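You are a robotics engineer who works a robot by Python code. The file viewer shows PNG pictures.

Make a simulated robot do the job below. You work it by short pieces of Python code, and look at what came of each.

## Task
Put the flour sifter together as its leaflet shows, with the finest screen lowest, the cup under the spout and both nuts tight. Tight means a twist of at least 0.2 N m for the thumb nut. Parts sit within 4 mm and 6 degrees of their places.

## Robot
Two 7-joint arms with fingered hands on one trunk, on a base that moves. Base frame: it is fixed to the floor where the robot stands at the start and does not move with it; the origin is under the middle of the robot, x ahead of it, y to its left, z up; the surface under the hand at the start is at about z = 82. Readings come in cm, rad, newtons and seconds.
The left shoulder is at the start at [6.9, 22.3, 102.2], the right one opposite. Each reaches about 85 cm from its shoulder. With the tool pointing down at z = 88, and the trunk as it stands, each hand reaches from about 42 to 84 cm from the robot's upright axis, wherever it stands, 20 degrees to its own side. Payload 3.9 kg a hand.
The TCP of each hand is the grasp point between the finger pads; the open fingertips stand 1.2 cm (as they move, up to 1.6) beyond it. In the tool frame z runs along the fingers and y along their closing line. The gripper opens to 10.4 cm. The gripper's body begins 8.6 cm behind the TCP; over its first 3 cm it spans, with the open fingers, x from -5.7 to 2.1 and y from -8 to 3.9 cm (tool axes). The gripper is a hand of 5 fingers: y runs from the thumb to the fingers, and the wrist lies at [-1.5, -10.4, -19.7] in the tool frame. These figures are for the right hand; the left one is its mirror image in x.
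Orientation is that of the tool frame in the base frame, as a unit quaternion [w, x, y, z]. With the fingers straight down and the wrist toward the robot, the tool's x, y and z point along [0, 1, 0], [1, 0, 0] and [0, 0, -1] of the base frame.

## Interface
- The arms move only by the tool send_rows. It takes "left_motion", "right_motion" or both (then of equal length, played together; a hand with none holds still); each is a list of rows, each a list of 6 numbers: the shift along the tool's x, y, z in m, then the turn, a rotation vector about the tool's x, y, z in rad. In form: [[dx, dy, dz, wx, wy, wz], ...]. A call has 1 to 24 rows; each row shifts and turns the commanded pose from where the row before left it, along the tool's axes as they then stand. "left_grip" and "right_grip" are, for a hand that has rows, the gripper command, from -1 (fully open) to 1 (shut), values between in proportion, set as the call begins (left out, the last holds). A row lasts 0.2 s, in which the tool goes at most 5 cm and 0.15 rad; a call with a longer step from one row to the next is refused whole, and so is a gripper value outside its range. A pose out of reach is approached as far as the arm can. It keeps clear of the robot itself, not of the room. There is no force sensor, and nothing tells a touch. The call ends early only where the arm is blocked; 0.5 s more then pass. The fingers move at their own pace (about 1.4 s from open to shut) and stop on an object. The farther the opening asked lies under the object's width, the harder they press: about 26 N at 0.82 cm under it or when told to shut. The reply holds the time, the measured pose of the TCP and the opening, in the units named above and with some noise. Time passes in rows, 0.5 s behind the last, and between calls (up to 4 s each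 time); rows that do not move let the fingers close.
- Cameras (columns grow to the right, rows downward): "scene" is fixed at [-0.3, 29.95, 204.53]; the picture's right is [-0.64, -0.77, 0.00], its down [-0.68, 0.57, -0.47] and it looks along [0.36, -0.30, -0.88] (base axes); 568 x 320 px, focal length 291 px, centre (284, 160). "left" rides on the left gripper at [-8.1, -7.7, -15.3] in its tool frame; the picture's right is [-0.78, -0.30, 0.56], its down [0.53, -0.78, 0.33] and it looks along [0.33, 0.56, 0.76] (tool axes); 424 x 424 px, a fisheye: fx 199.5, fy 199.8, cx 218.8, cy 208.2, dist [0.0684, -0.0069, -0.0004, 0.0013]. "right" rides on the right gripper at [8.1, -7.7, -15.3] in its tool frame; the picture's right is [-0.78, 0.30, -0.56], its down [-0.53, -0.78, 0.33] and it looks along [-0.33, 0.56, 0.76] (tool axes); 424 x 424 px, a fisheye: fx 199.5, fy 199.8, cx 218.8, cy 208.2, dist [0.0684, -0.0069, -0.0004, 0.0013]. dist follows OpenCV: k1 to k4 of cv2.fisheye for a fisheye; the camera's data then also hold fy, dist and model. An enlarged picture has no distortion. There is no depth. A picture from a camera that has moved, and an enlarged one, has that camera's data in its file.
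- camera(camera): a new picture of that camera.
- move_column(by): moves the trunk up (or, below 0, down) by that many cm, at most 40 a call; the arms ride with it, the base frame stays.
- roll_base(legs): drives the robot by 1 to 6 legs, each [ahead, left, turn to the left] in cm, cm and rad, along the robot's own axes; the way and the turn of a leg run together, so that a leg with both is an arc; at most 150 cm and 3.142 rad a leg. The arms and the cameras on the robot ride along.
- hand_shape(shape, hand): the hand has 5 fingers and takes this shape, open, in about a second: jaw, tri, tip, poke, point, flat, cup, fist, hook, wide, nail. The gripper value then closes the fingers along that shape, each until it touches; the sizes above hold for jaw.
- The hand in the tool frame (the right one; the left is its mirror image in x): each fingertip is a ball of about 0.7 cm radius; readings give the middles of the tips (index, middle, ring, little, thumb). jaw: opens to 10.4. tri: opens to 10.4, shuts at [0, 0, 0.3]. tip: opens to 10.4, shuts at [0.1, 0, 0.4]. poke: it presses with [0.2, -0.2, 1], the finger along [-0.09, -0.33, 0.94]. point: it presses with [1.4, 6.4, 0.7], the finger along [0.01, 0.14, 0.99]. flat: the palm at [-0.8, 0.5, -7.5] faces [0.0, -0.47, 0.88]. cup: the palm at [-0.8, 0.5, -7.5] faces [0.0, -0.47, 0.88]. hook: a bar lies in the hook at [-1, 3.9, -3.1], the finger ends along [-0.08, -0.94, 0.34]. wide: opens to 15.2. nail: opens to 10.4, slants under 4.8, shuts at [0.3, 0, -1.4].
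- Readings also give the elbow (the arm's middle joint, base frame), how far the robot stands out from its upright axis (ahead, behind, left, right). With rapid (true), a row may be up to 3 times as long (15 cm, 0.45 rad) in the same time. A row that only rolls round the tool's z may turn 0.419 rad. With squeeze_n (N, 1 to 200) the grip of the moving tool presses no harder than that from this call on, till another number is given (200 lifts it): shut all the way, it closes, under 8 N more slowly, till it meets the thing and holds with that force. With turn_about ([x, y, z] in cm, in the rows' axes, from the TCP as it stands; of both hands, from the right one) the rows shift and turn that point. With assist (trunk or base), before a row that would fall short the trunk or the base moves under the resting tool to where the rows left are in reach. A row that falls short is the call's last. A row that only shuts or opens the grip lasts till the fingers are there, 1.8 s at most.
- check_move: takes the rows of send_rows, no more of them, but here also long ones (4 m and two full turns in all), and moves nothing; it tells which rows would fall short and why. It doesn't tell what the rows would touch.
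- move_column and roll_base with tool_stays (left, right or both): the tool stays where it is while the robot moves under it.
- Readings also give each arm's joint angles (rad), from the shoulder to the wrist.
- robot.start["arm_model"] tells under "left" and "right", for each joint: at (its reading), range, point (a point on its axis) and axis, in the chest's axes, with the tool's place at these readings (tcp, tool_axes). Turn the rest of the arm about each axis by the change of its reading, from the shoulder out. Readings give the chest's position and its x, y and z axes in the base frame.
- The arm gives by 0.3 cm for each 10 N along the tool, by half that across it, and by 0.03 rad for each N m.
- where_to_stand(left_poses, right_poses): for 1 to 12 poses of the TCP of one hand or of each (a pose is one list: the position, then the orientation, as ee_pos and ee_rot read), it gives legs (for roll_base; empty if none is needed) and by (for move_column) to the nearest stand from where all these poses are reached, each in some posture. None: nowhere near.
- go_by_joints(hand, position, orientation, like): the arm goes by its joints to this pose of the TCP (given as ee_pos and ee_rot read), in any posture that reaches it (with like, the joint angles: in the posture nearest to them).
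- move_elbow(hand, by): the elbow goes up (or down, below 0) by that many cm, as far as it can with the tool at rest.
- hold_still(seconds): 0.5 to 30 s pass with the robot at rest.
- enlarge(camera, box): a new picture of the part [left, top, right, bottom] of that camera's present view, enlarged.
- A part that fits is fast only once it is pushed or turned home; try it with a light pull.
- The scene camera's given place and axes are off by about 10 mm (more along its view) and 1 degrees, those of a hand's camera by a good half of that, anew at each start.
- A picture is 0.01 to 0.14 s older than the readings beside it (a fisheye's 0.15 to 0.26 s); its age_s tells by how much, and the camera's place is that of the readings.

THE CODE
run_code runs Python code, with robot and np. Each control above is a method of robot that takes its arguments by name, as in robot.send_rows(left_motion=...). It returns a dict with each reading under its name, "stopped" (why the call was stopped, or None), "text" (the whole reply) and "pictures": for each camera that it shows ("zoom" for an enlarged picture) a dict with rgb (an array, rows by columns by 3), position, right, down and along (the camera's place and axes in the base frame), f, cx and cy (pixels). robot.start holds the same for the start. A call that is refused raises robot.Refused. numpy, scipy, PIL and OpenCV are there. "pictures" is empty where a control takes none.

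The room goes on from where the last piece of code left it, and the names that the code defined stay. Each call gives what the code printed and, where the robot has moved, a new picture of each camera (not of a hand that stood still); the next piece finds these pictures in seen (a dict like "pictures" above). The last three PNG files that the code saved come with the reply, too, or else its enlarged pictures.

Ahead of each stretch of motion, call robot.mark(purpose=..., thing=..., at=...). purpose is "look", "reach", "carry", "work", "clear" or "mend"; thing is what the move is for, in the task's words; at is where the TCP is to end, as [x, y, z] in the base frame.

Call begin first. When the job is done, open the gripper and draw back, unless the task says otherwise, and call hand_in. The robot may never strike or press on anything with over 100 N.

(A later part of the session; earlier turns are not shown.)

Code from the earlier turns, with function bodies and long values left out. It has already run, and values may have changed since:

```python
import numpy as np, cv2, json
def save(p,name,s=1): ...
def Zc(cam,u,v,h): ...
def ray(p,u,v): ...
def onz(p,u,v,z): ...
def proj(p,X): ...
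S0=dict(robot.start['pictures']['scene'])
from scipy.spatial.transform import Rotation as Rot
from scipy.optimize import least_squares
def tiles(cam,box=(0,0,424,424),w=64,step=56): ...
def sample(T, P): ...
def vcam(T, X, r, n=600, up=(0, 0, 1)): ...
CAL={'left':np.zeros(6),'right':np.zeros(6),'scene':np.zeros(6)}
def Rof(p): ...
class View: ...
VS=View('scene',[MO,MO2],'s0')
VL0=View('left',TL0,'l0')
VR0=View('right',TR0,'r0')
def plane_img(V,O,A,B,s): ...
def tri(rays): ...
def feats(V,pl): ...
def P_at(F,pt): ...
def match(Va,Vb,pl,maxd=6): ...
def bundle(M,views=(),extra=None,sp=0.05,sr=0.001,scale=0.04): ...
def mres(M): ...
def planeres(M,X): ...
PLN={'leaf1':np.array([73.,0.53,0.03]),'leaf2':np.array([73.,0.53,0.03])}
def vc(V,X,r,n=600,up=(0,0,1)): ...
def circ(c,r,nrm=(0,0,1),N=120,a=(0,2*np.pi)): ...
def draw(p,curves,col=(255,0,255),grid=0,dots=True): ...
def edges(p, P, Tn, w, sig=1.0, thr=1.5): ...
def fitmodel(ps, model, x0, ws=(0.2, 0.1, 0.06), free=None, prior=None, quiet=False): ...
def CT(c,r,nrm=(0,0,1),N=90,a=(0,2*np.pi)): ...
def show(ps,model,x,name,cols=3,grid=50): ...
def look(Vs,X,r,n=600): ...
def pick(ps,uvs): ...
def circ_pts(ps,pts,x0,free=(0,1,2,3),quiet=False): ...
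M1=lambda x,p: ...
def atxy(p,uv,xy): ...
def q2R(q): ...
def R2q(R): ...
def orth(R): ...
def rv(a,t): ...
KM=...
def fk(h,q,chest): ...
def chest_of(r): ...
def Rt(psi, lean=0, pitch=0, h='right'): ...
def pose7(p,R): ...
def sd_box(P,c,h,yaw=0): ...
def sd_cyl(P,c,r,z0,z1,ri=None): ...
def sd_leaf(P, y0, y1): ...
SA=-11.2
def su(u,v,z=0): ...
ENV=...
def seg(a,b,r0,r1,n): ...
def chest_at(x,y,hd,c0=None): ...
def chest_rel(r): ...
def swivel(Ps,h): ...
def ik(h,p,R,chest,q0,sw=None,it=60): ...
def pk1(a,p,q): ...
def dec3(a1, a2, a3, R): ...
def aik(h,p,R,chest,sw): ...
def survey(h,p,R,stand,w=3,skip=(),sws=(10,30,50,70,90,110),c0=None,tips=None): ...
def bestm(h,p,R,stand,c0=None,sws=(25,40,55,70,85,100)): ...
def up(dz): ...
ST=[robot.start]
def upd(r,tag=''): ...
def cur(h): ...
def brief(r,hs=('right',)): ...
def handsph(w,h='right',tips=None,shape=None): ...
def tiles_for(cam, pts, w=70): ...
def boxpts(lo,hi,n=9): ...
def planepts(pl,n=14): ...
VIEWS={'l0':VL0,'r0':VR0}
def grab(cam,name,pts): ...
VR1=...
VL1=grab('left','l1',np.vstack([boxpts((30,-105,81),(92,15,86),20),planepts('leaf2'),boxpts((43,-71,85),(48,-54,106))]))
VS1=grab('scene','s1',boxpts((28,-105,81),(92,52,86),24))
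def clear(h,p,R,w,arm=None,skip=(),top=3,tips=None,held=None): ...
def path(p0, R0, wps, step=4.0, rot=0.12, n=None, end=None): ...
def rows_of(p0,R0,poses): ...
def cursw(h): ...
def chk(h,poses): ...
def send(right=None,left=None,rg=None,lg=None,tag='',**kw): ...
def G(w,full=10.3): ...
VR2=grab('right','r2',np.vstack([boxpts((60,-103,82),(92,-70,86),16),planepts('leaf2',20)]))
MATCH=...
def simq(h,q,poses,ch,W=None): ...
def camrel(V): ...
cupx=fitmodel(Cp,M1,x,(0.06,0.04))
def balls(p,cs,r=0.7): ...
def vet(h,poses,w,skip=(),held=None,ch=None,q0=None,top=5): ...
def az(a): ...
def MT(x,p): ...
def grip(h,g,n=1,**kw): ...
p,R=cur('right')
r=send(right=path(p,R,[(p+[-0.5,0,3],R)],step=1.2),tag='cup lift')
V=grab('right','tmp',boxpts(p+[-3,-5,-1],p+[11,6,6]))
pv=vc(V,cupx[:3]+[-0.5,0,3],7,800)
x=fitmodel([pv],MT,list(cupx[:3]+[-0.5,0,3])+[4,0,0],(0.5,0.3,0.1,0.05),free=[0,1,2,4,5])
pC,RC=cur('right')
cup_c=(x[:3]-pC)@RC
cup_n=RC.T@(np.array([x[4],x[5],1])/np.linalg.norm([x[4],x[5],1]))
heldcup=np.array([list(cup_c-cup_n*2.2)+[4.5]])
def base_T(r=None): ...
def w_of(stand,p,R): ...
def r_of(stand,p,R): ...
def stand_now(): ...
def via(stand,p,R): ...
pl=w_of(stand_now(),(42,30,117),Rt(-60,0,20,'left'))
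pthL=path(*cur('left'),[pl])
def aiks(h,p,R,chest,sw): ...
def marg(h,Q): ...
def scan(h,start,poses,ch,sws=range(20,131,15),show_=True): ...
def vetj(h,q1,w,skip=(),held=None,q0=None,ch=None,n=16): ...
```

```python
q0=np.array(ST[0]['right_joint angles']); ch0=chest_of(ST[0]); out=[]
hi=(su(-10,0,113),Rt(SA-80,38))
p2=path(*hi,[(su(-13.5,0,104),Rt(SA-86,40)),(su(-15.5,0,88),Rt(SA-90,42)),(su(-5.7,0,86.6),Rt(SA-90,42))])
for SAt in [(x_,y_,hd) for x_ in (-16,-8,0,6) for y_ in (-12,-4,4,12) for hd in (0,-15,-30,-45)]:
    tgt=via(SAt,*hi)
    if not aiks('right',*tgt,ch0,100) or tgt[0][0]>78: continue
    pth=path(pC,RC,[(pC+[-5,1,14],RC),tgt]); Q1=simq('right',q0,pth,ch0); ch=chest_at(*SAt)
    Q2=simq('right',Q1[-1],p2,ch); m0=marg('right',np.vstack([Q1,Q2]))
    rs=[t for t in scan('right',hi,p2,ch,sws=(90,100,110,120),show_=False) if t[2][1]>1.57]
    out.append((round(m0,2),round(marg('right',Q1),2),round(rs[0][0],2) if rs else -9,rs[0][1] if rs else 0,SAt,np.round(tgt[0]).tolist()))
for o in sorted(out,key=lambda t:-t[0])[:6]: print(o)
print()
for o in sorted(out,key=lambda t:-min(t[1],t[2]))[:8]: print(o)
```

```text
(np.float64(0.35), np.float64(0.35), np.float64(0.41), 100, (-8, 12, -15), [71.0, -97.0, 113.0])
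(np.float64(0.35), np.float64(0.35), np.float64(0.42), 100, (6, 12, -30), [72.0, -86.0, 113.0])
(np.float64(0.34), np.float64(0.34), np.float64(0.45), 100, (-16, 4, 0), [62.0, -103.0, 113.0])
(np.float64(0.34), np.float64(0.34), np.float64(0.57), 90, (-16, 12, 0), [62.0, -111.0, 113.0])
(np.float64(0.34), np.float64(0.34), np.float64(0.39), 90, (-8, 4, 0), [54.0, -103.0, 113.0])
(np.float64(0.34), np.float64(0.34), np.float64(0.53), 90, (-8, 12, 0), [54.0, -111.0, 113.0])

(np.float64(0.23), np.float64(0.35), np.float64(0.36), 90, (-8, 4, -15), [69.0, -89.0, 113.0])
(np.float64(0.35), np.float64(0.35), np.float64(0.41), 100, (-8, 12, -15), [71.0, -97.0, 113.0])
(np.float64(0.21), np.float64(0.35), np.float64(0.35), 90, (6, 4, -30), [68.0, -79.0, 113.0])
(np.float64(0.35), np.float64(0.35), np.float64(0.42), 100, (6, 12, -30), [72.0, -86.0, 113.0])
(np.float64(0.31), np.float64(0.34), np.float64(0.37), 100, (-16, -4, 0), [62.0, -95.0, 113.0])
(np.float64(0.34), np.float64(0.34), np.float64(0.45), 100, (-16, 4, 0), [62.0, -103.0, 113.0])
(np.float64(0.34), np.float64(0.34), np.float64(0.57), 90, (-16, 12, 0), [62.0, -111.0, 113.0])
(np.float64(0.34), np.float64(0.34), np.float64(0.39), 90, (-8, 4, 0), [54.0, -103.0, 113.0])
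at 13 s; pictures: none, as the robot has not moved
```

```python
S_A=(3,10,-28)
tgt=via(S_A,*hi); pth=path(pC,RC,[(pC+[-3,1.5,13],RC),tgt]); q=vet('right',pth,1,held=heldcup,skip=('lid','table')); vet('right',p2,1,ch=chest_at(*S_A),q0=q,skip=('table','plate','sring'))
qL=[q for q in aiks('left',*pl,chest_of(ST[0]),55) if q[1]<1.57][0]; vetj('left',qL,10)
def leg_to(stand):
    # one arc leg from the present stand
    x0,y0,h0=stand_now(); d=rv([0,0,1],-np.radians(h0))@np.array([stand[0]-x0,stand[1]-y0,0]); a=np.radians(stand[2]-h0)
    if abs(a)<1e-6: return [float(d[0]),float(d[1]),0.0]
    Vm=np.array([[np.sin(a),np.cos(a)-1],[1-np.cos(a),np.sin(a)]])/a; v=np.linalg.solve(Vm,d[:2]); return [float(v[0]),float(v[1]),float(a)]
def leg_pts(leg,n=12):
    x0,y0,h0=stand_now(); o=[]
    for t in np.linspace(0,1,n):
        a=leg[2]*t; v=np.array(leg[:2])*t
        d=v if abs(a)<1e-6 else np.array([[np.sin(a),np.cos(a)-1],[1-np.cos(a),np.sin(a)]])/a@v
        d=rv([0,0,1],np.radians(h0))[:2,:2]@d; o.append((x0+d[0],y0+d[1],h0+np.degrees(a)))
    return o
def vetroll(leg,qs=None,held=None,skip=()):
    worst={}; c0=chest_rel(ST[0]); gap=99
    for i,s in enumerate(leg_pts(leg,16)):
        ch=chest_at(*s,c0=c0)
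        for cy in (-17,17):
            c=w_of(s,(15,cy,0),np.eye(3))[0]; gap=min(gap,28.4-0.042*c[1]-c[0])
        for h in ('left','right'):
            q=(qs or {}).get(h,ST[0][h+'_joint angles']); p,R,Ps,_=fk(h,q,ch)
            for d,k,n_ in clear(h,p,R,ST[0][h+'_width'],Ps,skip,top=4,held=held if h=='right' else None):
                if k not in worst or d<worst[k][0]: worst[k]=(d,k,h,n_,i)
    print('  roll',np.round(leg,2).tolist(),'chest gap %.1f'%gap,sorted(worst.values())[:4])
vetroll(leg_to(S_A),{'right':simq('right',ST[0]['right_joint angles'],pth,chest_of(ST[0]))[-1],'left':qL},heldcup)
```

```text
rows 10 margin 0.34 (row 9 j2) dq 0.15 q [-0.15, 2.23, 0.55, 1.41, 1.62, -1.03, 1.63] sw 109 elb [26.0, -86.0, 121.0] [(3.0, 'wallR', 'middle', 0), (3.1, 'leaf2', 'held', 1), (10.1, 'drawer', 'thumb', 0), (10.2, 'wallB', 'held', 0), (10.8, 'postR', 'upper', 0)]
  rows 11 margin 0.34 (row 10 j2) dq 0.17 q [-0.67, 2.23, 0.46, 1.62, 0.85, -0.77, 2.65] sw 127 elb [1.0, -43.0, 114.0] [(5.7, 'postR', 'index', 10), (6.3, 'postL', 'thumb', 10), (14.2, 'bear', 'index', 10), (14.3, 'chan', 'wrist', 10), (15.9, 'rolls', 'index', 10)]
  joint move dq [0.2, 1.21, -0.16, 0.15, 1.15, 0.5, -1.56] [(7.6, 'shaft', 'upper', 5), (14.6, 'wood', 'middle', 0), (14.7, 'postL', 'thumb', 0), (17.1, 'table', 'upper', 0), (17.7, 'hopper', 'elbow', 15)] tcp [[61.0, -43.0, 110.0], [61.0, -29.0, 112.0], [58.0, -17.0, 114.0], [52.0, -8.0, 117.0]]
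  roll [-19.01, 45.24, -0.49] chest gap 3.4 [(2.4, 'postR', 'right', 'held', 12), (4.0, 'postL', 'right', 'held', 15), (9.8, 'oatp2', 'left', 'elbow', 15), (10.1, 'leaf2', 'right', 'held', 0)]
at 13 s; pictures: none, as the robot has not moved
```

```python
def gj(h,p,R,like,tag=''):
    r=upd(robot.go_by_joints(hand=h,position=[float(v) for v in p],orientation=R2q(R),like=[float(v) for v in like]),tag); brief(r,[h])
    pp,RR=cur(h); print('  err',np.round(pp-p,2),np.round(np.degrees(Rot.from_matrix(RR@R.T).as_rotvec()),2),'dq',np.round(np.array(r[h+'_joint angles'])-like,2)); return r
def roll(stand,tag='',**kw):
    r=upd(robot.roll_base(legs=[leg_to(stand)],**kw),tag); brief(r,[]); print('  stand',np.round(stand_now(),2),'right',r['right_ee_pos'],'w',r['right_width']); return r
tgt=(tgt[0]+[0,0,1],tgt[1]); pth=path(pC,RC,[(pC+[-3,1.5,13],RC),tgt])
r=send(right=pth,tag='cup up')
if not r['stopped']:
    robot.mark(purpose='clear',thing='left hand out of the way',at=[float(v) for v in pl[0]])
    r=gj('left',*pl,qL,'left park')
    robot.mark(purpose='carry',thing='cup',at=[39.8,-61.4,85.9])
    r=roll(S_A,'to S_A')
```

```text
t 16.1 stopped None base [10.45, -38.01, 0.001] chest [13.7, -38.38, 102.98]
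  right [72.34, -85.13, 114.08] [-0.077, 0.919, 0.223, 0.316] w 0.14 q [-0.14, 2.24, 0.55, 1.38, 1.65, -1.04, 1.6] elb [26.13, -85.24, 121.72] sw 110
  err right [-0.06 -0.07  0.08] [0.01 0.05 0.43]
t 19.9 stopped None base [10.45, -38.01, 0.001] chest [13.65, -38.0, 102.96]
  left [52.46, -7.97, 117.04] [0.167, 0.951, 0.255, 0.045] w 10.35 q [2.35, 1.25, -1.25, 1.6, 2.31, -1.5, -0.36] elb [26.86, 14.76, 109.21] sw 56
  err [ 0.04 -0.    0.04] [ 0.08  0.02 -0.03] dq [ 0.05  0.   -0.06  0.    0.02  0.01 -0.01]
t 23.2 stopped None base [3.2, 9.32, -0.478] chest [6.01, 8.09, 102.92]
  stand [  3.2    9.32 -27.39] right [35.89, -60.78, 114.13] w 0.17
at 23 s; pictures: scene, right, left
```

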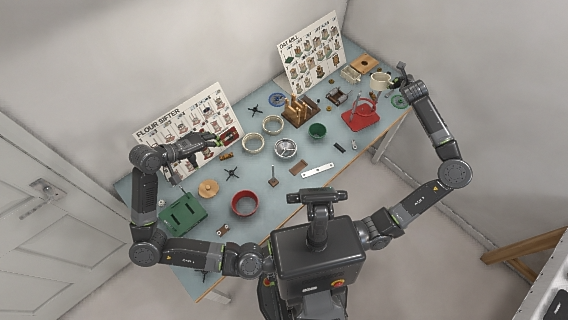

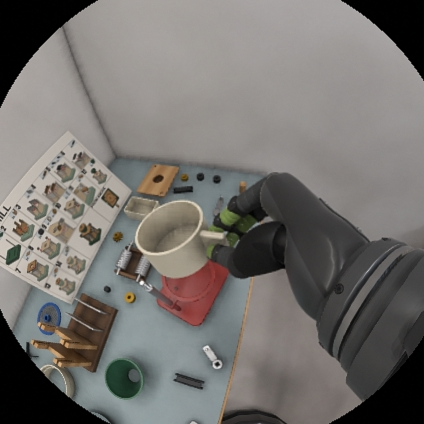

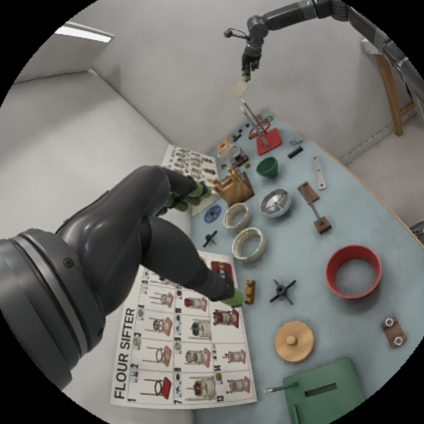

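```python
VR4=grab('right','r4',np.vstack([boxpts((30,-103,82),(92,-20,86),18),planepts('leaf2',16),boxpts((36,-68,110),(48,-55,117))]))
VL3=grab('left','l3',np.vstack([boxpts((30,-75,82),(90,35,86),20),planepts('leaf1',20),boxpts((36,-71,84),(48,-54,117))]))
VS2=grab('scene','s2',boxpts((36,-72,82),(54,-52,108)))
BASE={}
def vpose(s,c=None,d=None):
    c=CAL[s.cam] if c is None else c; d=s.d if d is None else d
    R=Rot.from_rotvec(d[3:]).as_matrix()@s.R0; p=s.p0+d[:3]+R@c[:3]; R=R@Rot.from_rotvec(c[3:]).as_matrix()
    if s.cam!='scene' and s.st is not None:
        key=tuple(s.st['robot x, y, heading'])
        if key in BASE:
            b=BASE[key]; o=np.array([key[0],key[1],0]); Zr=rv([0,0,1],b[2]); p=Zr@(p-o)+o+[b[0],b[1],0]; R=Zr@R
    return p,R
View.pose=vpose
def bundle(M,views=(),extra=None,sp=0.08,sr=0.002,scale=0.04,bases=(),nfev=40):
    cams=['left','right','scene']; nv=24+6*len(views)
    def setx(x):
        for i,c in enumerate(cams): CAL[c]=x[6*i:6*i+6].copy()
        PLN['leaf1']=x[18:21].copy(); PLN['leaf2']=x[21:24].copy()
        for i,v in enumerate(views): v.d=x[24+6*i:30+6*i].copy()
        for i,b in enumerate(bases): BASE[b]=x[nv+3*i:nv+3*i+3].copy()
    def f(x):
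        setx(x); r,X=mres(M); pr=planeres(M,X)
        rob=lambda e:np.sign(e)*np.sqrt(np.log1p(e**2))
        o=[rob(r/scale),rob(pr/(2*scale))]
        for c in cams:
            s=(1.0,0.0175) if c=='scene' else (0.4,0.007)
            o.append(CAL[c]/np.array([s[0]]*3+[s[1]]*3))
        for v in views: o.append(v.d/np.array([sp]*3+[sr]*3))
        for b in bases: o.append(BASE[b]/np.array([0.4,0.4,0.006]))
        if extra: o.append(extra())
        return np.concatenate(o)
    x0=np.concatenate([CAL[c] for c in cams]+[PLN['leaf1'],PLN['leaf2']]+[v.d for v in views]+[BASE.get(b,np.zeros(3)) for b in bases])
    s=least_squares(f,x0,x_scale='jac',max_nfev=nfev); setx(s.x)
    r,X=mres(M); print('median miss %.4f inl %.2f'%(np.median(abs(r)),np.mean(abs(r)<0.1)))
    cov=np.linalg.pinv(s.jac.T@s.jac); sd=np.sqrt(np.diag(cov))
    for i,c in enumerate(cams): print(c,np.round(CAL[c][:3],2),np.round(np.degrees(CAL[c][3:]),2),'sd',np.round(sd[6*i:6*i+3],2),np.round(np.degrees(sd[6*i+3:6*i+6]),2))
    for v in views: print(' ',v.name,np.round(v.d[:3],2),np.round(np.degrees(v.d[3:]),2),end=';')
    print()
    for b in bases: print(' base',b,np.round(BASE[b][:2],2),np.round(np.degrees(BASE[b][2]),2))
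    return r,X
def addm(Va,Vb,pls,n=150):
    global MATCH
    for pl_ in pls:
        m=match(Va,Vb,pl_,2.5)
        if len(m)>n: m=[m[i] for i in np.random.permutation(len(m))[:n]]
        print(Va.name,Vb.name,pl_,len(m),end='; '); MATCH+=m
for Vb in (VS,VR1,VL1,VR2): addm(Vb,VR4,['leaf2','table'])
for Vb in (VS,VL0,VR0): addm(Vb,VL3,['leaf1','table'])
addm(VS1,VL3,['table'])
BV=[VL0,VR0,VL1,VR1,VR2,VR4,VL3]; BB=[tuple(V.st['robot x, y, heading']) for V in (VR1,VR4)]
for sc in (0.2,0.04): r,X=bundle(MATCH,views=BV,scale=sc,bases=BB)
for V in (VR4,VL3): camrel(V)
im,_=plane_img(VL3,O=(87.5,35,108),A=(1.9,-44,0),B=(-15,0,-26.5),s=44); save(im,'a.png')
```

```text
s0 r4 leaf2 150; s0 r4 table 63; r1 r4 leaf2 150; r1 r4 table 88; l1 r4 leaf2 150; l1 r4 table 150; r2 r4 leaf2 150; r2 r4 table 0; s0 l3 leaf1 150; s0 l3 table 122; l0 l3 leaf1 150; l0 l3 table 8; r0 l3 leaf1 45; r0 l3 table 3; s1 l3 table 127; median miss 0.0103 inl 0.91
left [ 0.56  0.22 -0.61] [-0.51 -0.27 -0.45] sd [0.2  0.12 0.17] [0.12 0.09 0.13]
right [ 0.15  0.18 -0.89] [ 0.11 -0.29  0.01] sd [0.09 0.1  0.23] [0.08 0.09 0.14]
scene [ 0.15 -0.47  0.11] [ 0.86  0.81 -0.34] sd [0.27 0.26 0.31] [0.09 0.1  0.15]
  l0 [-0.02  0.01  0.06] [-0.05 -0.04 -0.05];  r0 [0.01 0.   0.  ] [-0.03  0.02  0.01];  l1 [ 0.04 -0.07  0.02] [ 0.06 -0.04  0.01];  r1 [-0.02  0.02 -0.02] [ 0.05 -0.05 -0.  ];  r2 [-0.02  0.04  0.01] [ 0.07 -0.    0.03];  r4 [-0.03 -0.03  0.02] [-0.05  0.01 -0.01];  l3 [ 0.03  0.02 -0.09] [0.09 0.04 0.09];
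 base (10.45, -38.01, 0.001) [ 0.13 -0.17] 0.02
 base (3.2, 9.32, -0.478) [ 0.08 -0.19] -0.02
median miss 0.0099 inl 0.91
left [ 0.47  0.22 -0.67] [-0.52 -0.24 -0.47] sd [0.19 0.11 0.16] [0.1  0.08 0.11]
right [ 0.14  0.16 -0.97] [ 0.11 -0.3   0.01] sd [0.07 0.1  0.22] [0.07 0.08 0.12]
scene [ 0.05 -0.55  0.02] [ 0.83  0.86 -0.37] sd [0.2  0.16 0.29] [0.06 0.07 0.13]
  l0 [-0.03  0.01  0.07] [-0.05 -0.01 -0.06];  r0 [0.02 0.   0.03] [-0.05  0.02  0.01];  l1 [ 0.05 -0.07  0.02] [ 0.07 -0.05  0.01];  r1 [-0.03  0.03 -0.04] [ 0.04 -0.12 -0.01];  r2 [-0.01  0.04  0.02] [ 0.1  -0.    0.06];  r4 [-0.04 -0.03  0.  ] [-0.03 -0.02  0.01];  l3 [ 0.04  0.02 -0.1 ] [0.07 0.06 0.1 ];
 base (10.45, -38.01, 0.001) [ 0.1  -0.17] 0.02
 base (3.2, 9.32, -0.478) [ 0.03 -0.21] -0.02
r4 cam-ee [  8.29  -7.71 -15.18] [-38.58  38.38 143.74] cam-fk [  8.2   -7.43 -15.2 ] fk-ee [0.06 0.26 0.05] [-0.04  0.03 -0.05]
l3 cam-ee [ -8.09  -7.62 -15.27] [ -38.59  -38.49 -143.55] cam-fk [ -8.19  -7.25 -15.21] fk-ee [ 0.09  0.34 -0.03] [-0.16  0.01  0.03]
at 23 s; pictures: a.png
```

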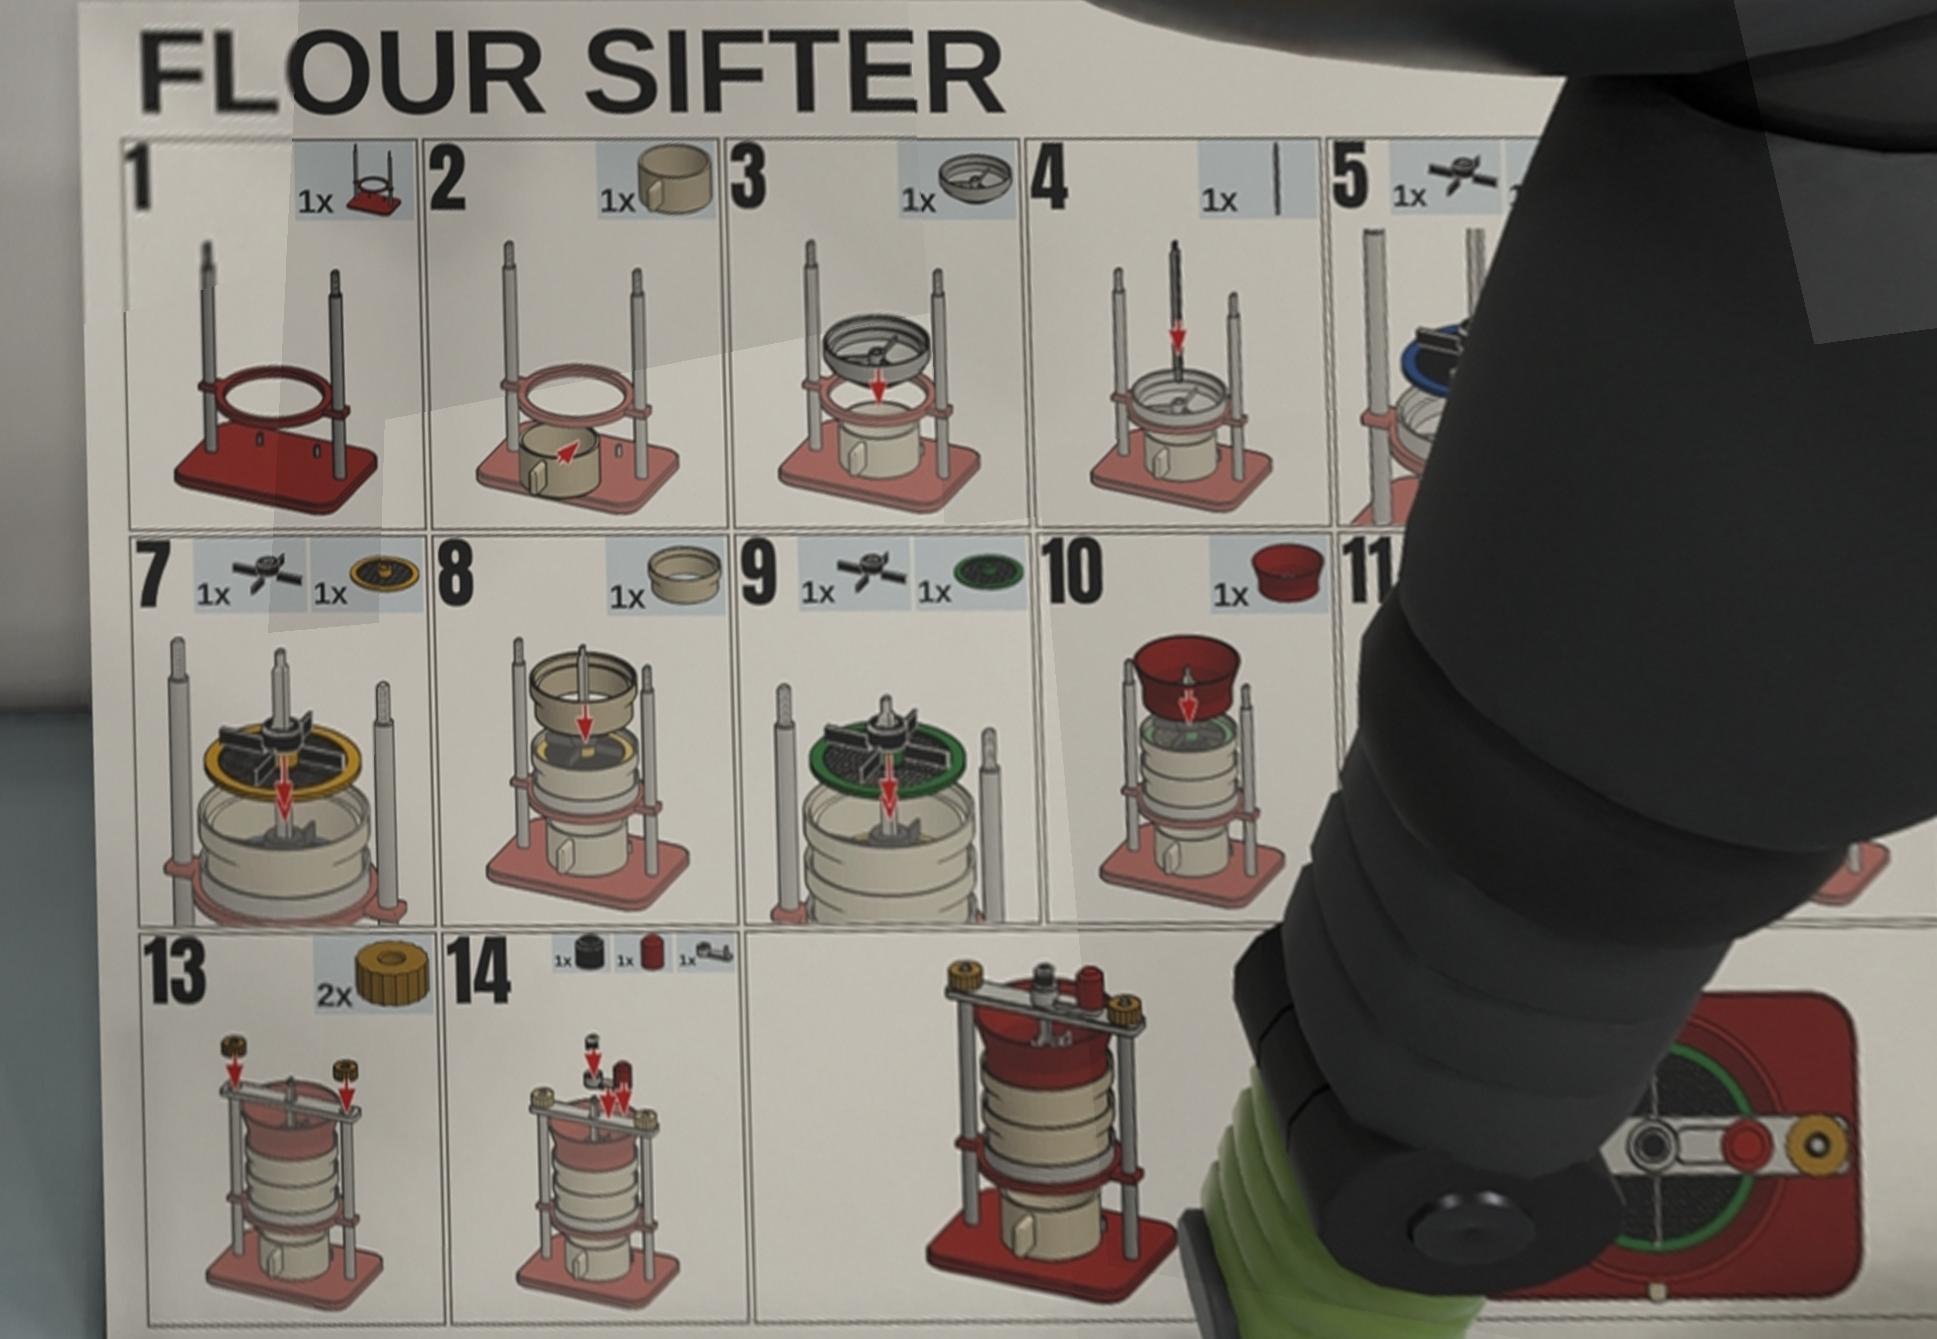

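```python
Vs=[VS2,VR0,VL1,VR1,VR4,VL3]
def MR(x,p): return [CT(x[:3],x[3])]
Pg=look(Vs,(45.3,-62.6,88),11)
xr=fitmodel(Pg,MR,(45.2,-62.7,90.1,5.77),(0.3,0.15,0.06))
xi=fitmodel(Pg,MR,(xr[0],xr[1],xr[2],4.95),(0.1,0.06),free=[3])
show(Pg,lambda x,p:MR(xr,p)+MR(xi,p),None,'a.png')
PtL=look([VS2,VR0,VL1,VR4,VL3],(46.4,-55.8,104.3),2.5,400); PtR=look([VS2,VR1,VL3],(43.9,-69.6,104.3),2.5,400)
show(PtL+PtR,None,None,'b.png',4)
p,R=cur('right'); pv=vc(VR4,p+R@cup_c,6,700); n=R@cup_n
xc=fitmodel([pv],MT,list(p+R@cup_c)+[4,n[0]/n[2],n[1]/n[2]],(0.6,0.3,0.1,0.05),free=[0,1,2,4,5])
pv2=vc(VL3,p+R@cup_c,6,700); show([pv,pv2],MT,xc,'c.png',2)
```

```text
fit [ 45.158 -62.656  90.068   5.661] med 0.038 inl 0.38
fit [ 45.158 -62.656  90.068   4.981] med 0.035 inl 0.34
fit [ 41.869 -61.139 115.111   4.      0.174  -0.122] med 0.01 inl 0.75
at 23 s; pictures: a.png, b.png, c.png
```

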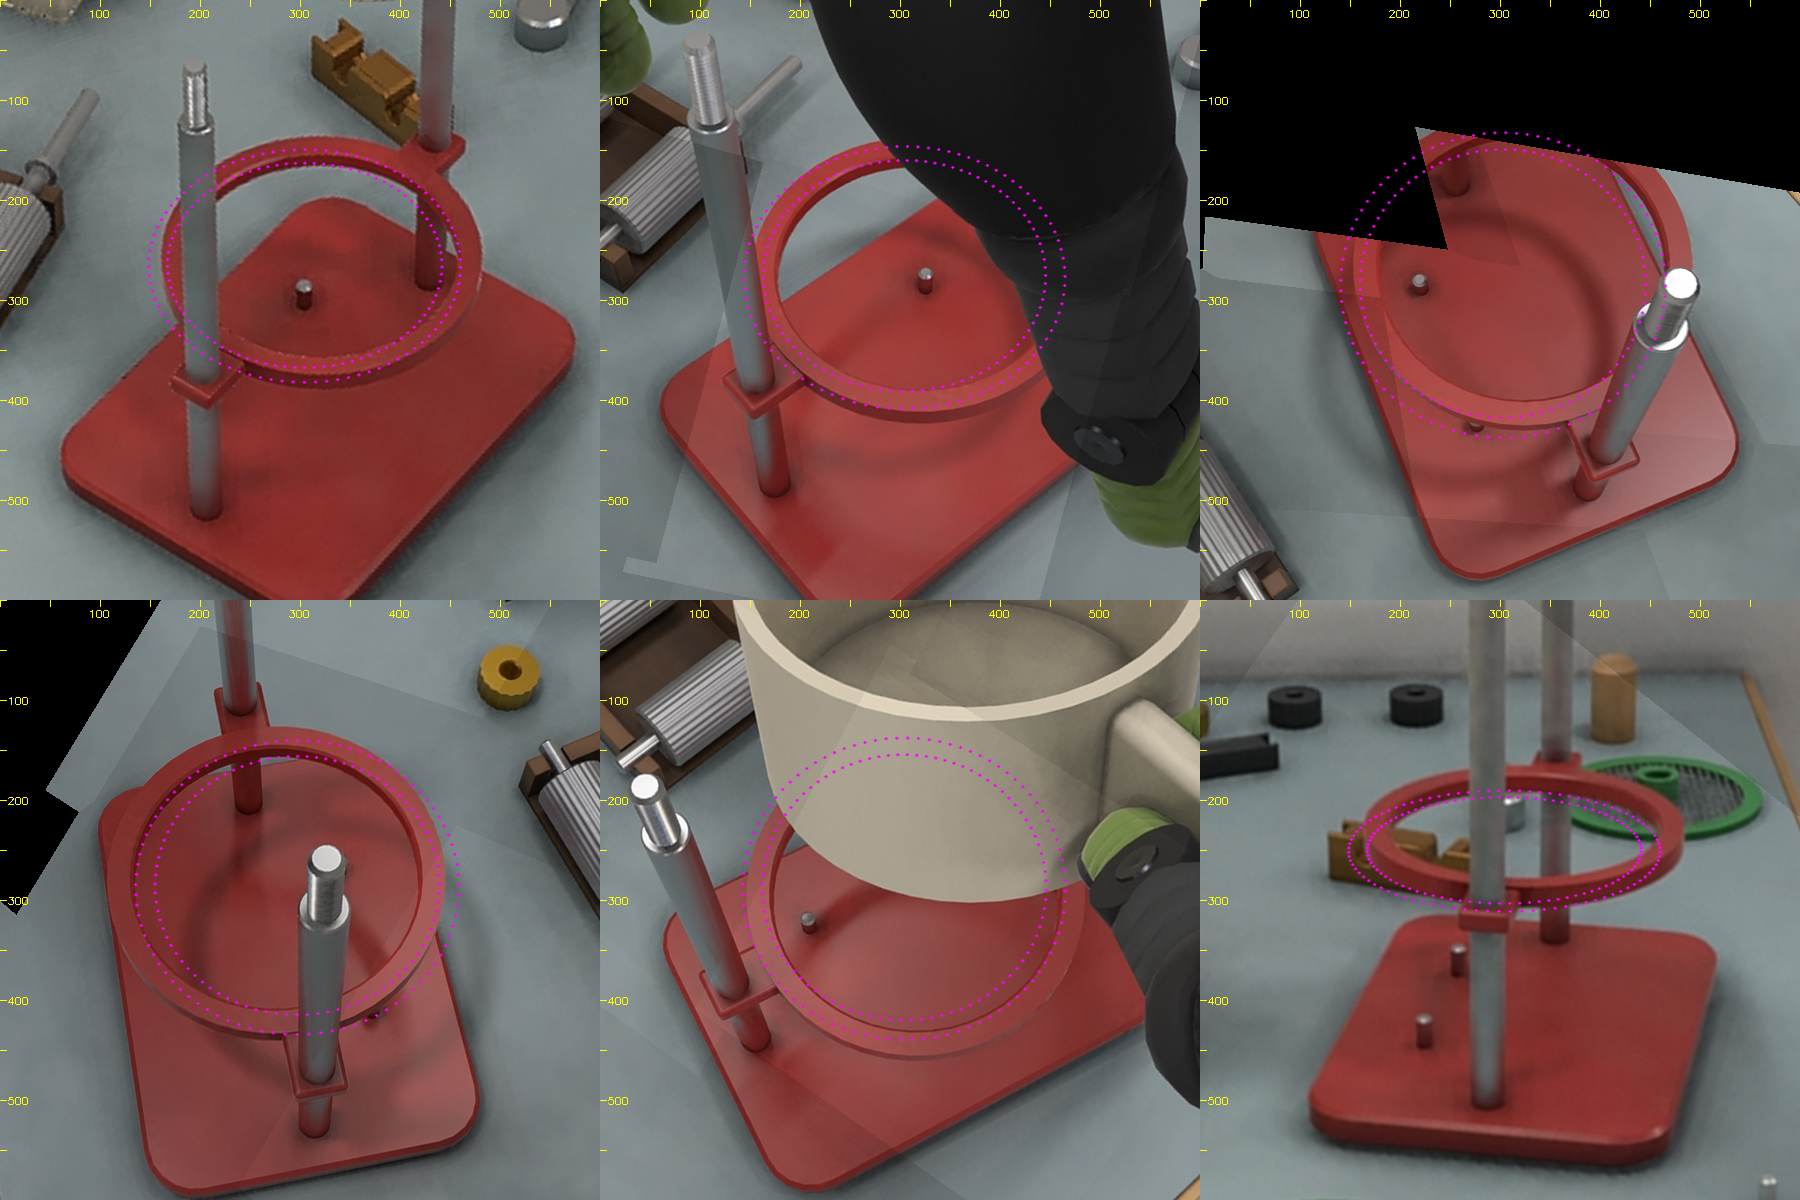

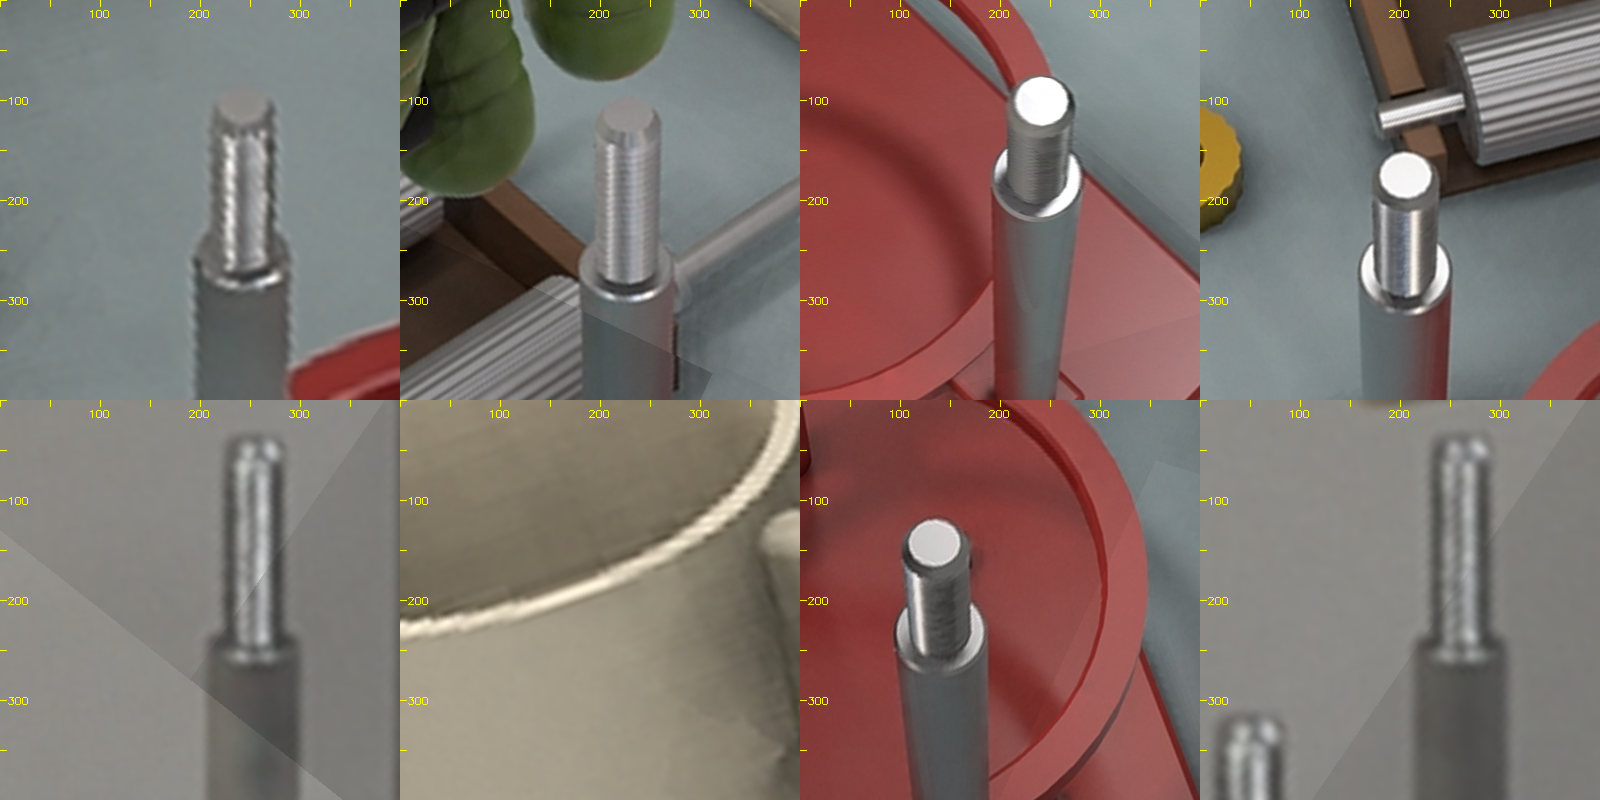

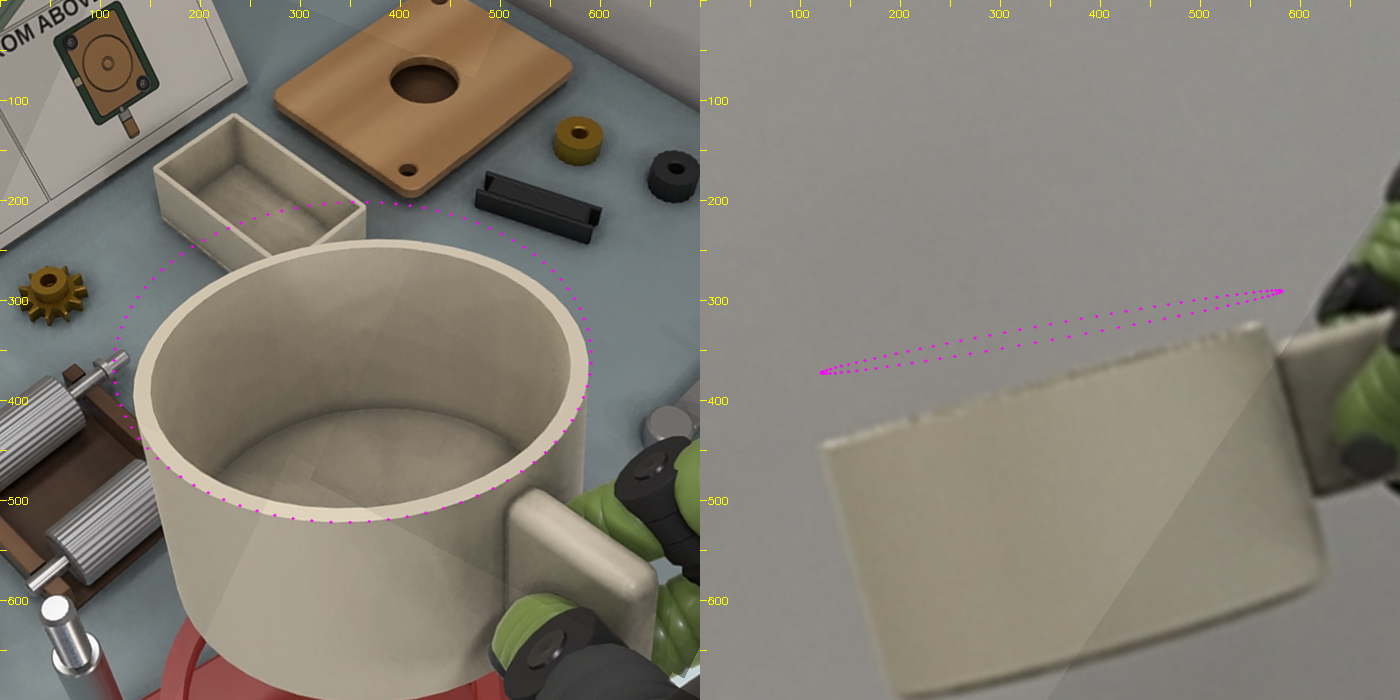

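```python
pL=pick(PtL,[(243,107),(228,115),(241,101),(205,175),None]); pR=pick([PtR[1],PtR[2]],[(134,142),(262,38)])
print('shoulder',atxy(PtL[4],(253,248),pL),atxy(PtL[3],(205,270),pL))
x=circ_pts(Pg,[[(163,260),(482,255),(320,136)],[(155,280),(330,409)],[(152,280),(490,250),(310,425)],[(112,280),(446,280),(280,127)],[(147,300),(484,305),(320,455)],[(163,230),(484,230),(330,165)]],(45,-62.6,90.7,5.8))
xr=fitmodel(Pg,MR,x,(0.1,0.05)); xi=fitmodel(Pg,MR,(xr[0],xr[1],xr[2],5.0),(0.1,0.05),free=[3])
print('pins');a=pick(Pg,[(304,285),(325,273),(219,281),None,(208,918-600),(259,350)]); b=pick(Pg,[None,None,(277,426),(373,417),None,(225,418)])
print('plate z',atxy(Pg[5],(287,503),pL),atxy(Pg[5],(259,374),a),atxy(Pg[0],(207,510),pL),'ring underside',atxy(Pg[5],(483,243),su(-5.8,0)))
print('table z from plate edge',atxy(Pg[5],(287,548),su(0,9.2)),atxy(Pg[5],(287,562),su(0,9.2)),np.round(onz(Pg[5],287,540,83.1),2))
def circ_pts_t(ps,pts,x0,free=(0,1,2,4,5)):
    x=np.array(x0,float); free=list(free)
    def f(y):
        xx=x.copy(); xx[free]=y; C=circ(xx[:3],xx[3],(xx[4],xx[5],1),720); o=[]
        for p,l in zip(ps,pts):
            uv=proj(p,C)
            for q in l:
                i=np.linalg.norm(uv-q,axis=1).argmin(); t=uv[(i+1)%720]-uv[i-1]; t/=np.linalg.norm(t); d=q-uv[i]; o.append(d[0]*t[1]-d[1]*t[0])
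        return np.array(o)
    s=least_squares(f,x[free]); x[free]=s.x; print('circ',np.round(x,3),'rms px',np.round(np.sqrt(np.mean(s.fun**2)),2)); return x
xc=circ_pts_t([pv],[[(133,395),(589,360),(380,239),(340,522),(200,290),(520,275),(200,488),(510,480)]],(41.5,-61.3,114.3,4,0.28,-0.12))
xc=fitmodel([pv],MT,xc,(0.1,0.05),free=[0,1,2,4,5]); show([pv,pv2],MT,xc,'c.png',2)
p,R=cur('right'); n=np.array([xc[4],xc[5],1]); n/=np.linalg.norm(n); cup_c=(xc[:3]-p)@R; cup_n=R.T@n; print(cup_c,cup_n,ST[0]['right_fingertips'])
```

```text
[ 45.72 -55.69 106.37] [0.02 0.01 0.   0.03]
[ 43.13 -69.42 106.41] [0. 0.]
shoulder [ 45.74 -55.69 103.71] [ 45.72 -55.7  103.7 ]
circ [ 44.45 -62.61  91.07   5.77] rms 0.053
fit [ 44.424 -62.548  91.097   5.779] med 0.01 inl 0.88
fit [ 44.424 -62.548  91.097   5.015] med 0.012 inl 0.8
pins
[ 46.61 -63.28  86.77] [1.13 1.64 2.02 3.58 1.02]
[ 47.76 -63.39  81.22] [2.9  2.37 1.46]
plate z [ 45.76 -55.69  83.27] [ 46.83 -63.27  84.68] [ 45.7  -55.7   83.21] ring underside [ 38.74 -61.41  90.76]
table z from plate edge [ 45.75 -53.58  82.65] [ 45.75 -53.58  82.1 ] [ 45.75 -53.33  83.1 ]
circ [ 41.964 -61.424 114.107   4.      0.269  -0.161] rms px 0.83
fit [ 41.989 -61.427 114.1     4.      0.275  -0.149] med 0.002 inl 1.0
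[4.80455013 0.57690557 3.7682463 ] [ 0.79331476  0.14123112 -0.5922039 ] [[0.72, 0.8, 0.36], [-1.18, 0.61, 0.24], [-2.55, -0.45, -6.48], [-3.64, -0.46, -7.1], [-0.01, -0.91, 0.33]]
at 23 s; pictures: c.png
```

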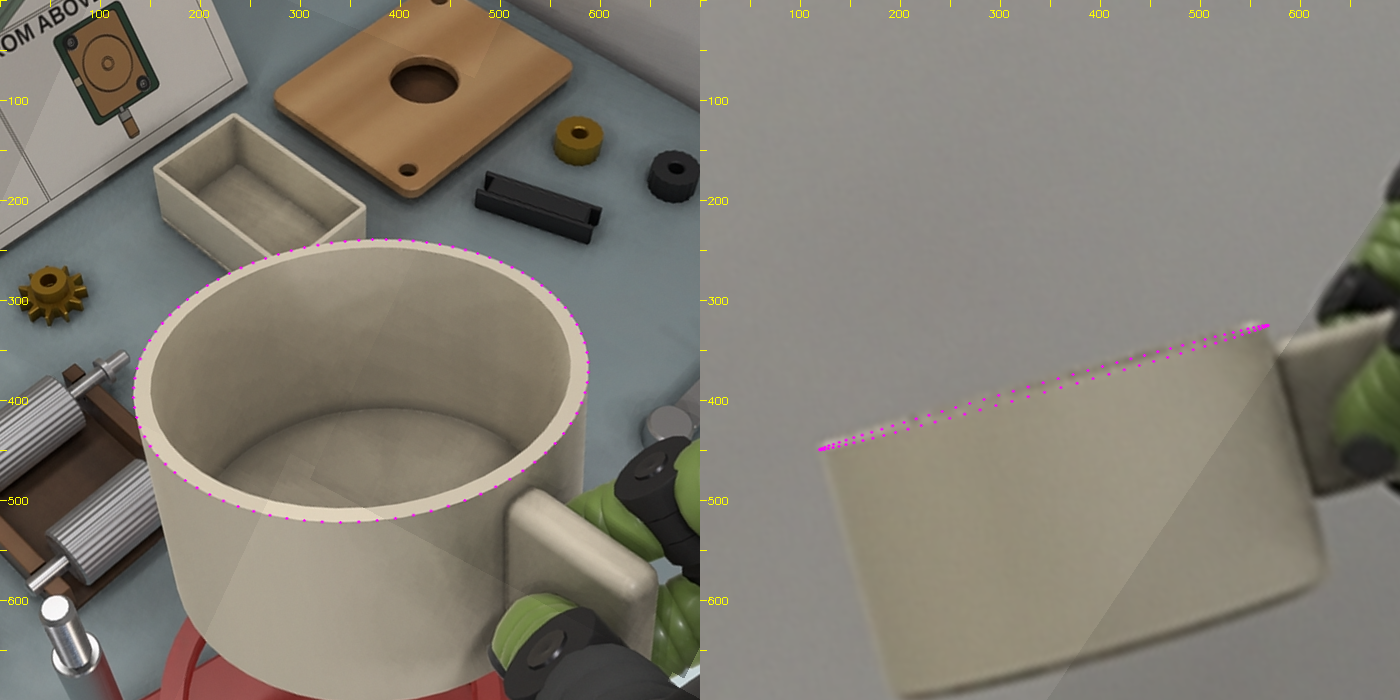

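```python
def shifted(f,o): return lambda P:f(P-o)
for k in list(ENV): ENV[k]=shifted(ENV[k],np.array([-0.9,0.05,0.9]))
EOFF=np.zeros(3); SC=np.array([44.425,-62.55]); SA=-10.7; ZT=82.05
ENV.update({'plate':lambda P:sd_box(P,su(0,0,82.65),(6.8,9.2,0.6),SA),'postL':lambda P:sd_cyl(P,su(0,7),0.6,82,106.4),'postR':lambda P:sd_cyl(P,su(0,-7),0.6,82,106.4),'sring':lambda P:sd_cyl(P,SC,5.8,90.4,91.1,5.0)})
def frame(n,xdir):
    n=np.array(n,float)/np.linalg.norm(n); x=np.array(xdir,float)-n*(n@xdir); x/=np.linalg.norm(x); return np.stack([x,np.cross(n,x),n],1)
def tool_for(c_t,F_t,c_w,F_w): R=F_w@F_t.T; return np.array(c_w,float)-R@c_t,R
Fc=frame(cup_n,cup_c-np.array([0.3,0,0.33])); Fw=frame([0,0,1],az(SA))
a1=tool_for(cup_c,Fc,su(-12,0,104),Fw); a2=tool_for(cup_c,Fc,su(-10.8,0,89.3),Fw); a3=tool_for(cup_c,Fc,su(0,0,87.75),Fw)
print(np.round(a2[0],1),np.round(a2[1],2))
heldcup=np.vstack([np.c_[circ(cup_c-cup_n*d,3.7,cup_n,12),np.full(12,0.35)] for d in (0.3,2.2,4.1)])
pth=path(*cur('right'),[a1,a2]); q=vet('right',pth,1,held=heldcup); vet('right',path(*a2,[a3],step=2),1,q0=q,held=heldcup,skip=('plate',))
```

```text
[ 28.  -59.5  87.6] [[ 0.61 -0.12  0.79]
 [ 0.04 -0.98 -0.18]
 [ 0.79  0.14 -0.59]]
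  rows 10 margin 0.37 (row 0 j2) dq 0.35 q [0.14, 0.92, 0.36, 2.07, 0.38, -1.1, 1.68] sw 51 elb [-13.0, -37.0, 83.0] [(1.4, 'sring', 'held', 8), (1.6, 'plate', 'held', 9), (2.8, 'table', 'held', 9), (4.0, 'postL', 'held', 0), (5.4, 'postR', 'held', 0)]
  rows 8 margin 0.46 (row 0 j4) dq 0.08 q [0.6, 0.81, -0.06, 1.78, 0.2, -1.09, 1.69] sw 44 elb [-2.0, -39.0, 82.0] [(1.2, 'table', 'held', 7), (1.3, 'sring', 'held', 1), (2.5, 'postL', 'held', 6), (2.5, 'postR', 'held', 6), (8.1, 'rolls', 'held', 7)]
at 23 s; pictures: none, as the robot has not moved
```

```python
r=send(right=pth,tag='cup front'); print(r['right_fingertips'])
def fitcup():
    global cup_c,cup_n
    p,R=cur('right'); c=p+R@cup_c; n=R@cup_n
    V=grab('right','tmp',np.vstack([boxpts(c-[5,5,4],c+[5,5,1]),boxpts(su(0,0,83)-[6,6,0],su(0,0,91)+[6,6,0])])); VLt=grab('left','tmpl',boxpts(su(-16,0,83)-[0,6,0],su(7,0,92)+[0,6,0]))
    pv=vc(V,c,6,700); pv2=vc(VLt,su(-5,0,87),12,700)
    return V,VLt,pv,pv2,c,n
V,VLt,pv,pv2,c,n=fitcup()
xc=fitmodel([pv],MT,list(c)+[4,n[0]/n[2],n[1]/n[2]],(0.4,0.25,0.1,0.05),free=[0,1,2,4,5]); show([pv,pv2],lambda x,p:MT(x,p)+MR(xr,p),xc,'c.png',2)
```

```text
t 26.7 stopped None base [3.19, 9.32, -0.478] chest [5.93, 8.11, 103.18]
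  right [28.32, -59.72, 87.66] [0.09, 0.892, -0.024, 0.442] w 0.13 q [0.15, 0.94, 0.34, 2.06, 0.37, -1.1, 1.7] elb [-12.73, -37.45, 83.23] sw 52
  err right [ 0.31 -0.24  0.02] [ 0.11  0.03 -0.1 ]
[[0.76, 0.46, 0.36], [-0.99, 0.83, 0.39], [-2.55, -0.45, -6.48], [-3.64, -0.46, -7.1], [-0.22, -1.04, 0.31]]
fit [ 3.3078e+01 -5.9745e+01  9.0239e+01  4.0000e+00  1.3600e-01 -2.9000e-02] med 0.01 inl 0.71
at 27 s; pictures: scene, right, c.png
```

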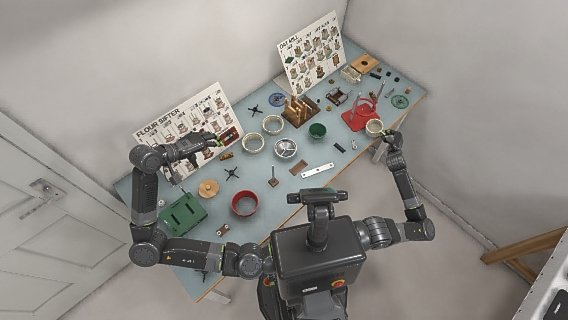

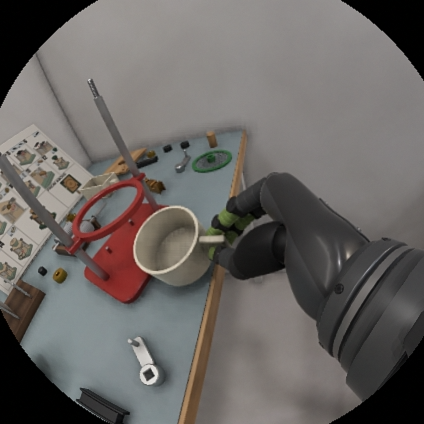

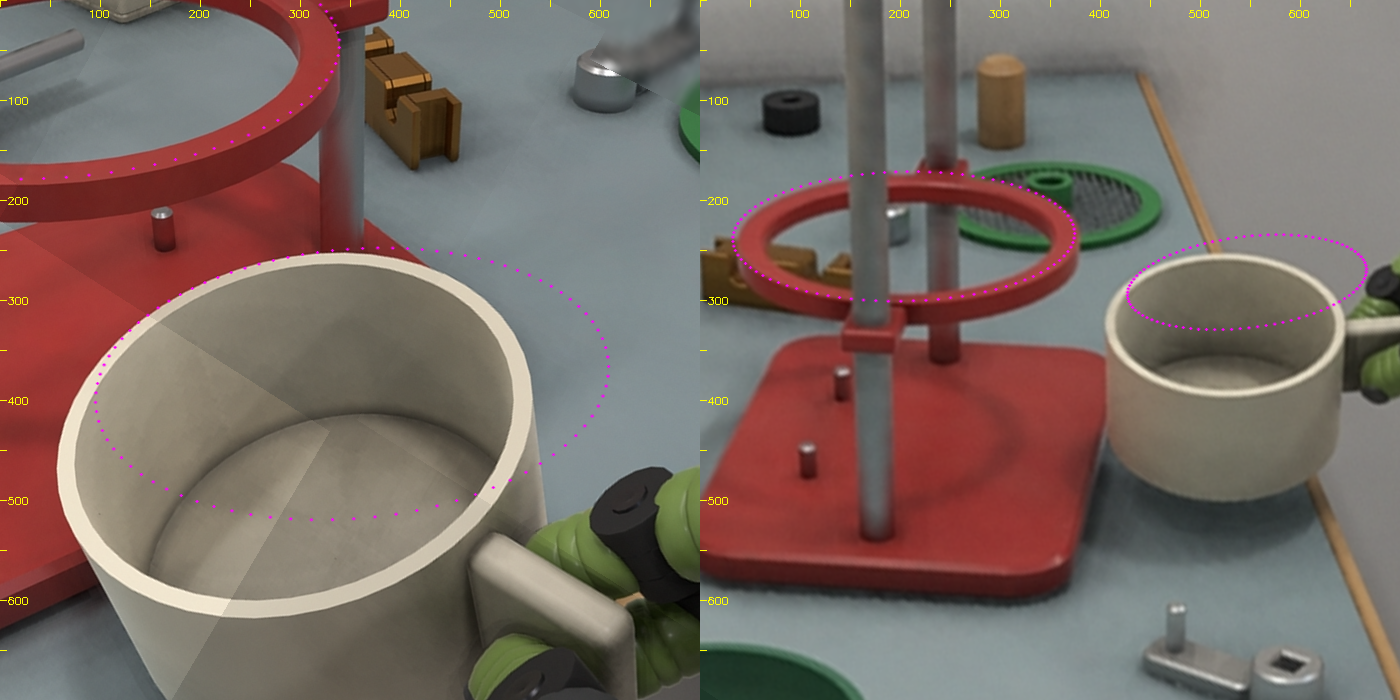

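```python
xc=circ_pts_t([pv,pv2],[[(57,465),(532,400),(335,252),(260,617),(130,330),(480,305),(110,572),(450,555)],[(406,322),(645,325),(525,253),(525,396)]],(33.8,-59.5,89.3,4,0,0))
xc=fitmodel([pv],MT,xc,(0.1,0.05),free=[0,1,2,4,5])
hh=pick([pv,pv2],[(492,547),(648,324)])
p,R=cur('right'); n=np.array([xc[4],xc[5],1]); n/=np.linalg.norm(n)
def onplane(p_,uv,c,n): o,d=ray(p_,*uv); return o+d*((c-o)@n)/(d@n)
ha=onplane(pv,(492,547),xc[:3]-0.35*n,n); hb=onplane(pv,(612,632),xc[:3]-0.35*n,n); print(ha,hb,np.degrees(np.arctan2(*(xc[:3]-hb)[[1,0]])),np.degrees(np.arctan2(*(ha-hb)[[1,0]])))
cup_c=(xc[:3]-p)@R; cup_n=R.T@n; Fc=frame(cup_n,R.T@(xc[:3]-hb))
pg_=vc(V,su(0,0,91),7,700); xr2=fitmodel([pg_],MR,xr,(0.2,0.1,0.05),free=[0,1,2]); show([pv,pg_],lambda x,p:MT(x,p)+MR(xr2,p),xc,'c.png',2)
a3=tool_for(cup_c,Fc,su(0,0,87.75),Fw); print(np.round(a3[0],2),np.round(a3[1],2))
```

```text
circ [ 3.3923e+01 -5.9230e+01  8.8956e+01  4.0000e+00  2.8000e-02  1.9600e-01] rms px 2.96
fit [ 3.4031e+01 -5.9288e+01  8.8896e+01  4.0000e+00  3.6000e-02  2.1700e-01] med 0.002 inl 1.0
[ 29.68 -59.35  88.76] [0.05 0.05]
[ 29.75377416 -59.43102036  88.72379177] [ 27.50647421 -59.32379277  88.78216033] 0.316997553788301 -2.73173677328183
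fit [ 44.436 -62.571  90.962   5.779] med 0.002 inl 0.97
[ 38.83 -61.65  86.25] [[ 0.54 -0.3   0.78]
 [-0.24 -0.95 -0.2 ]
 [ 0.8  -0.08 -0.59]]
at 27 s; pictures: c.png
```

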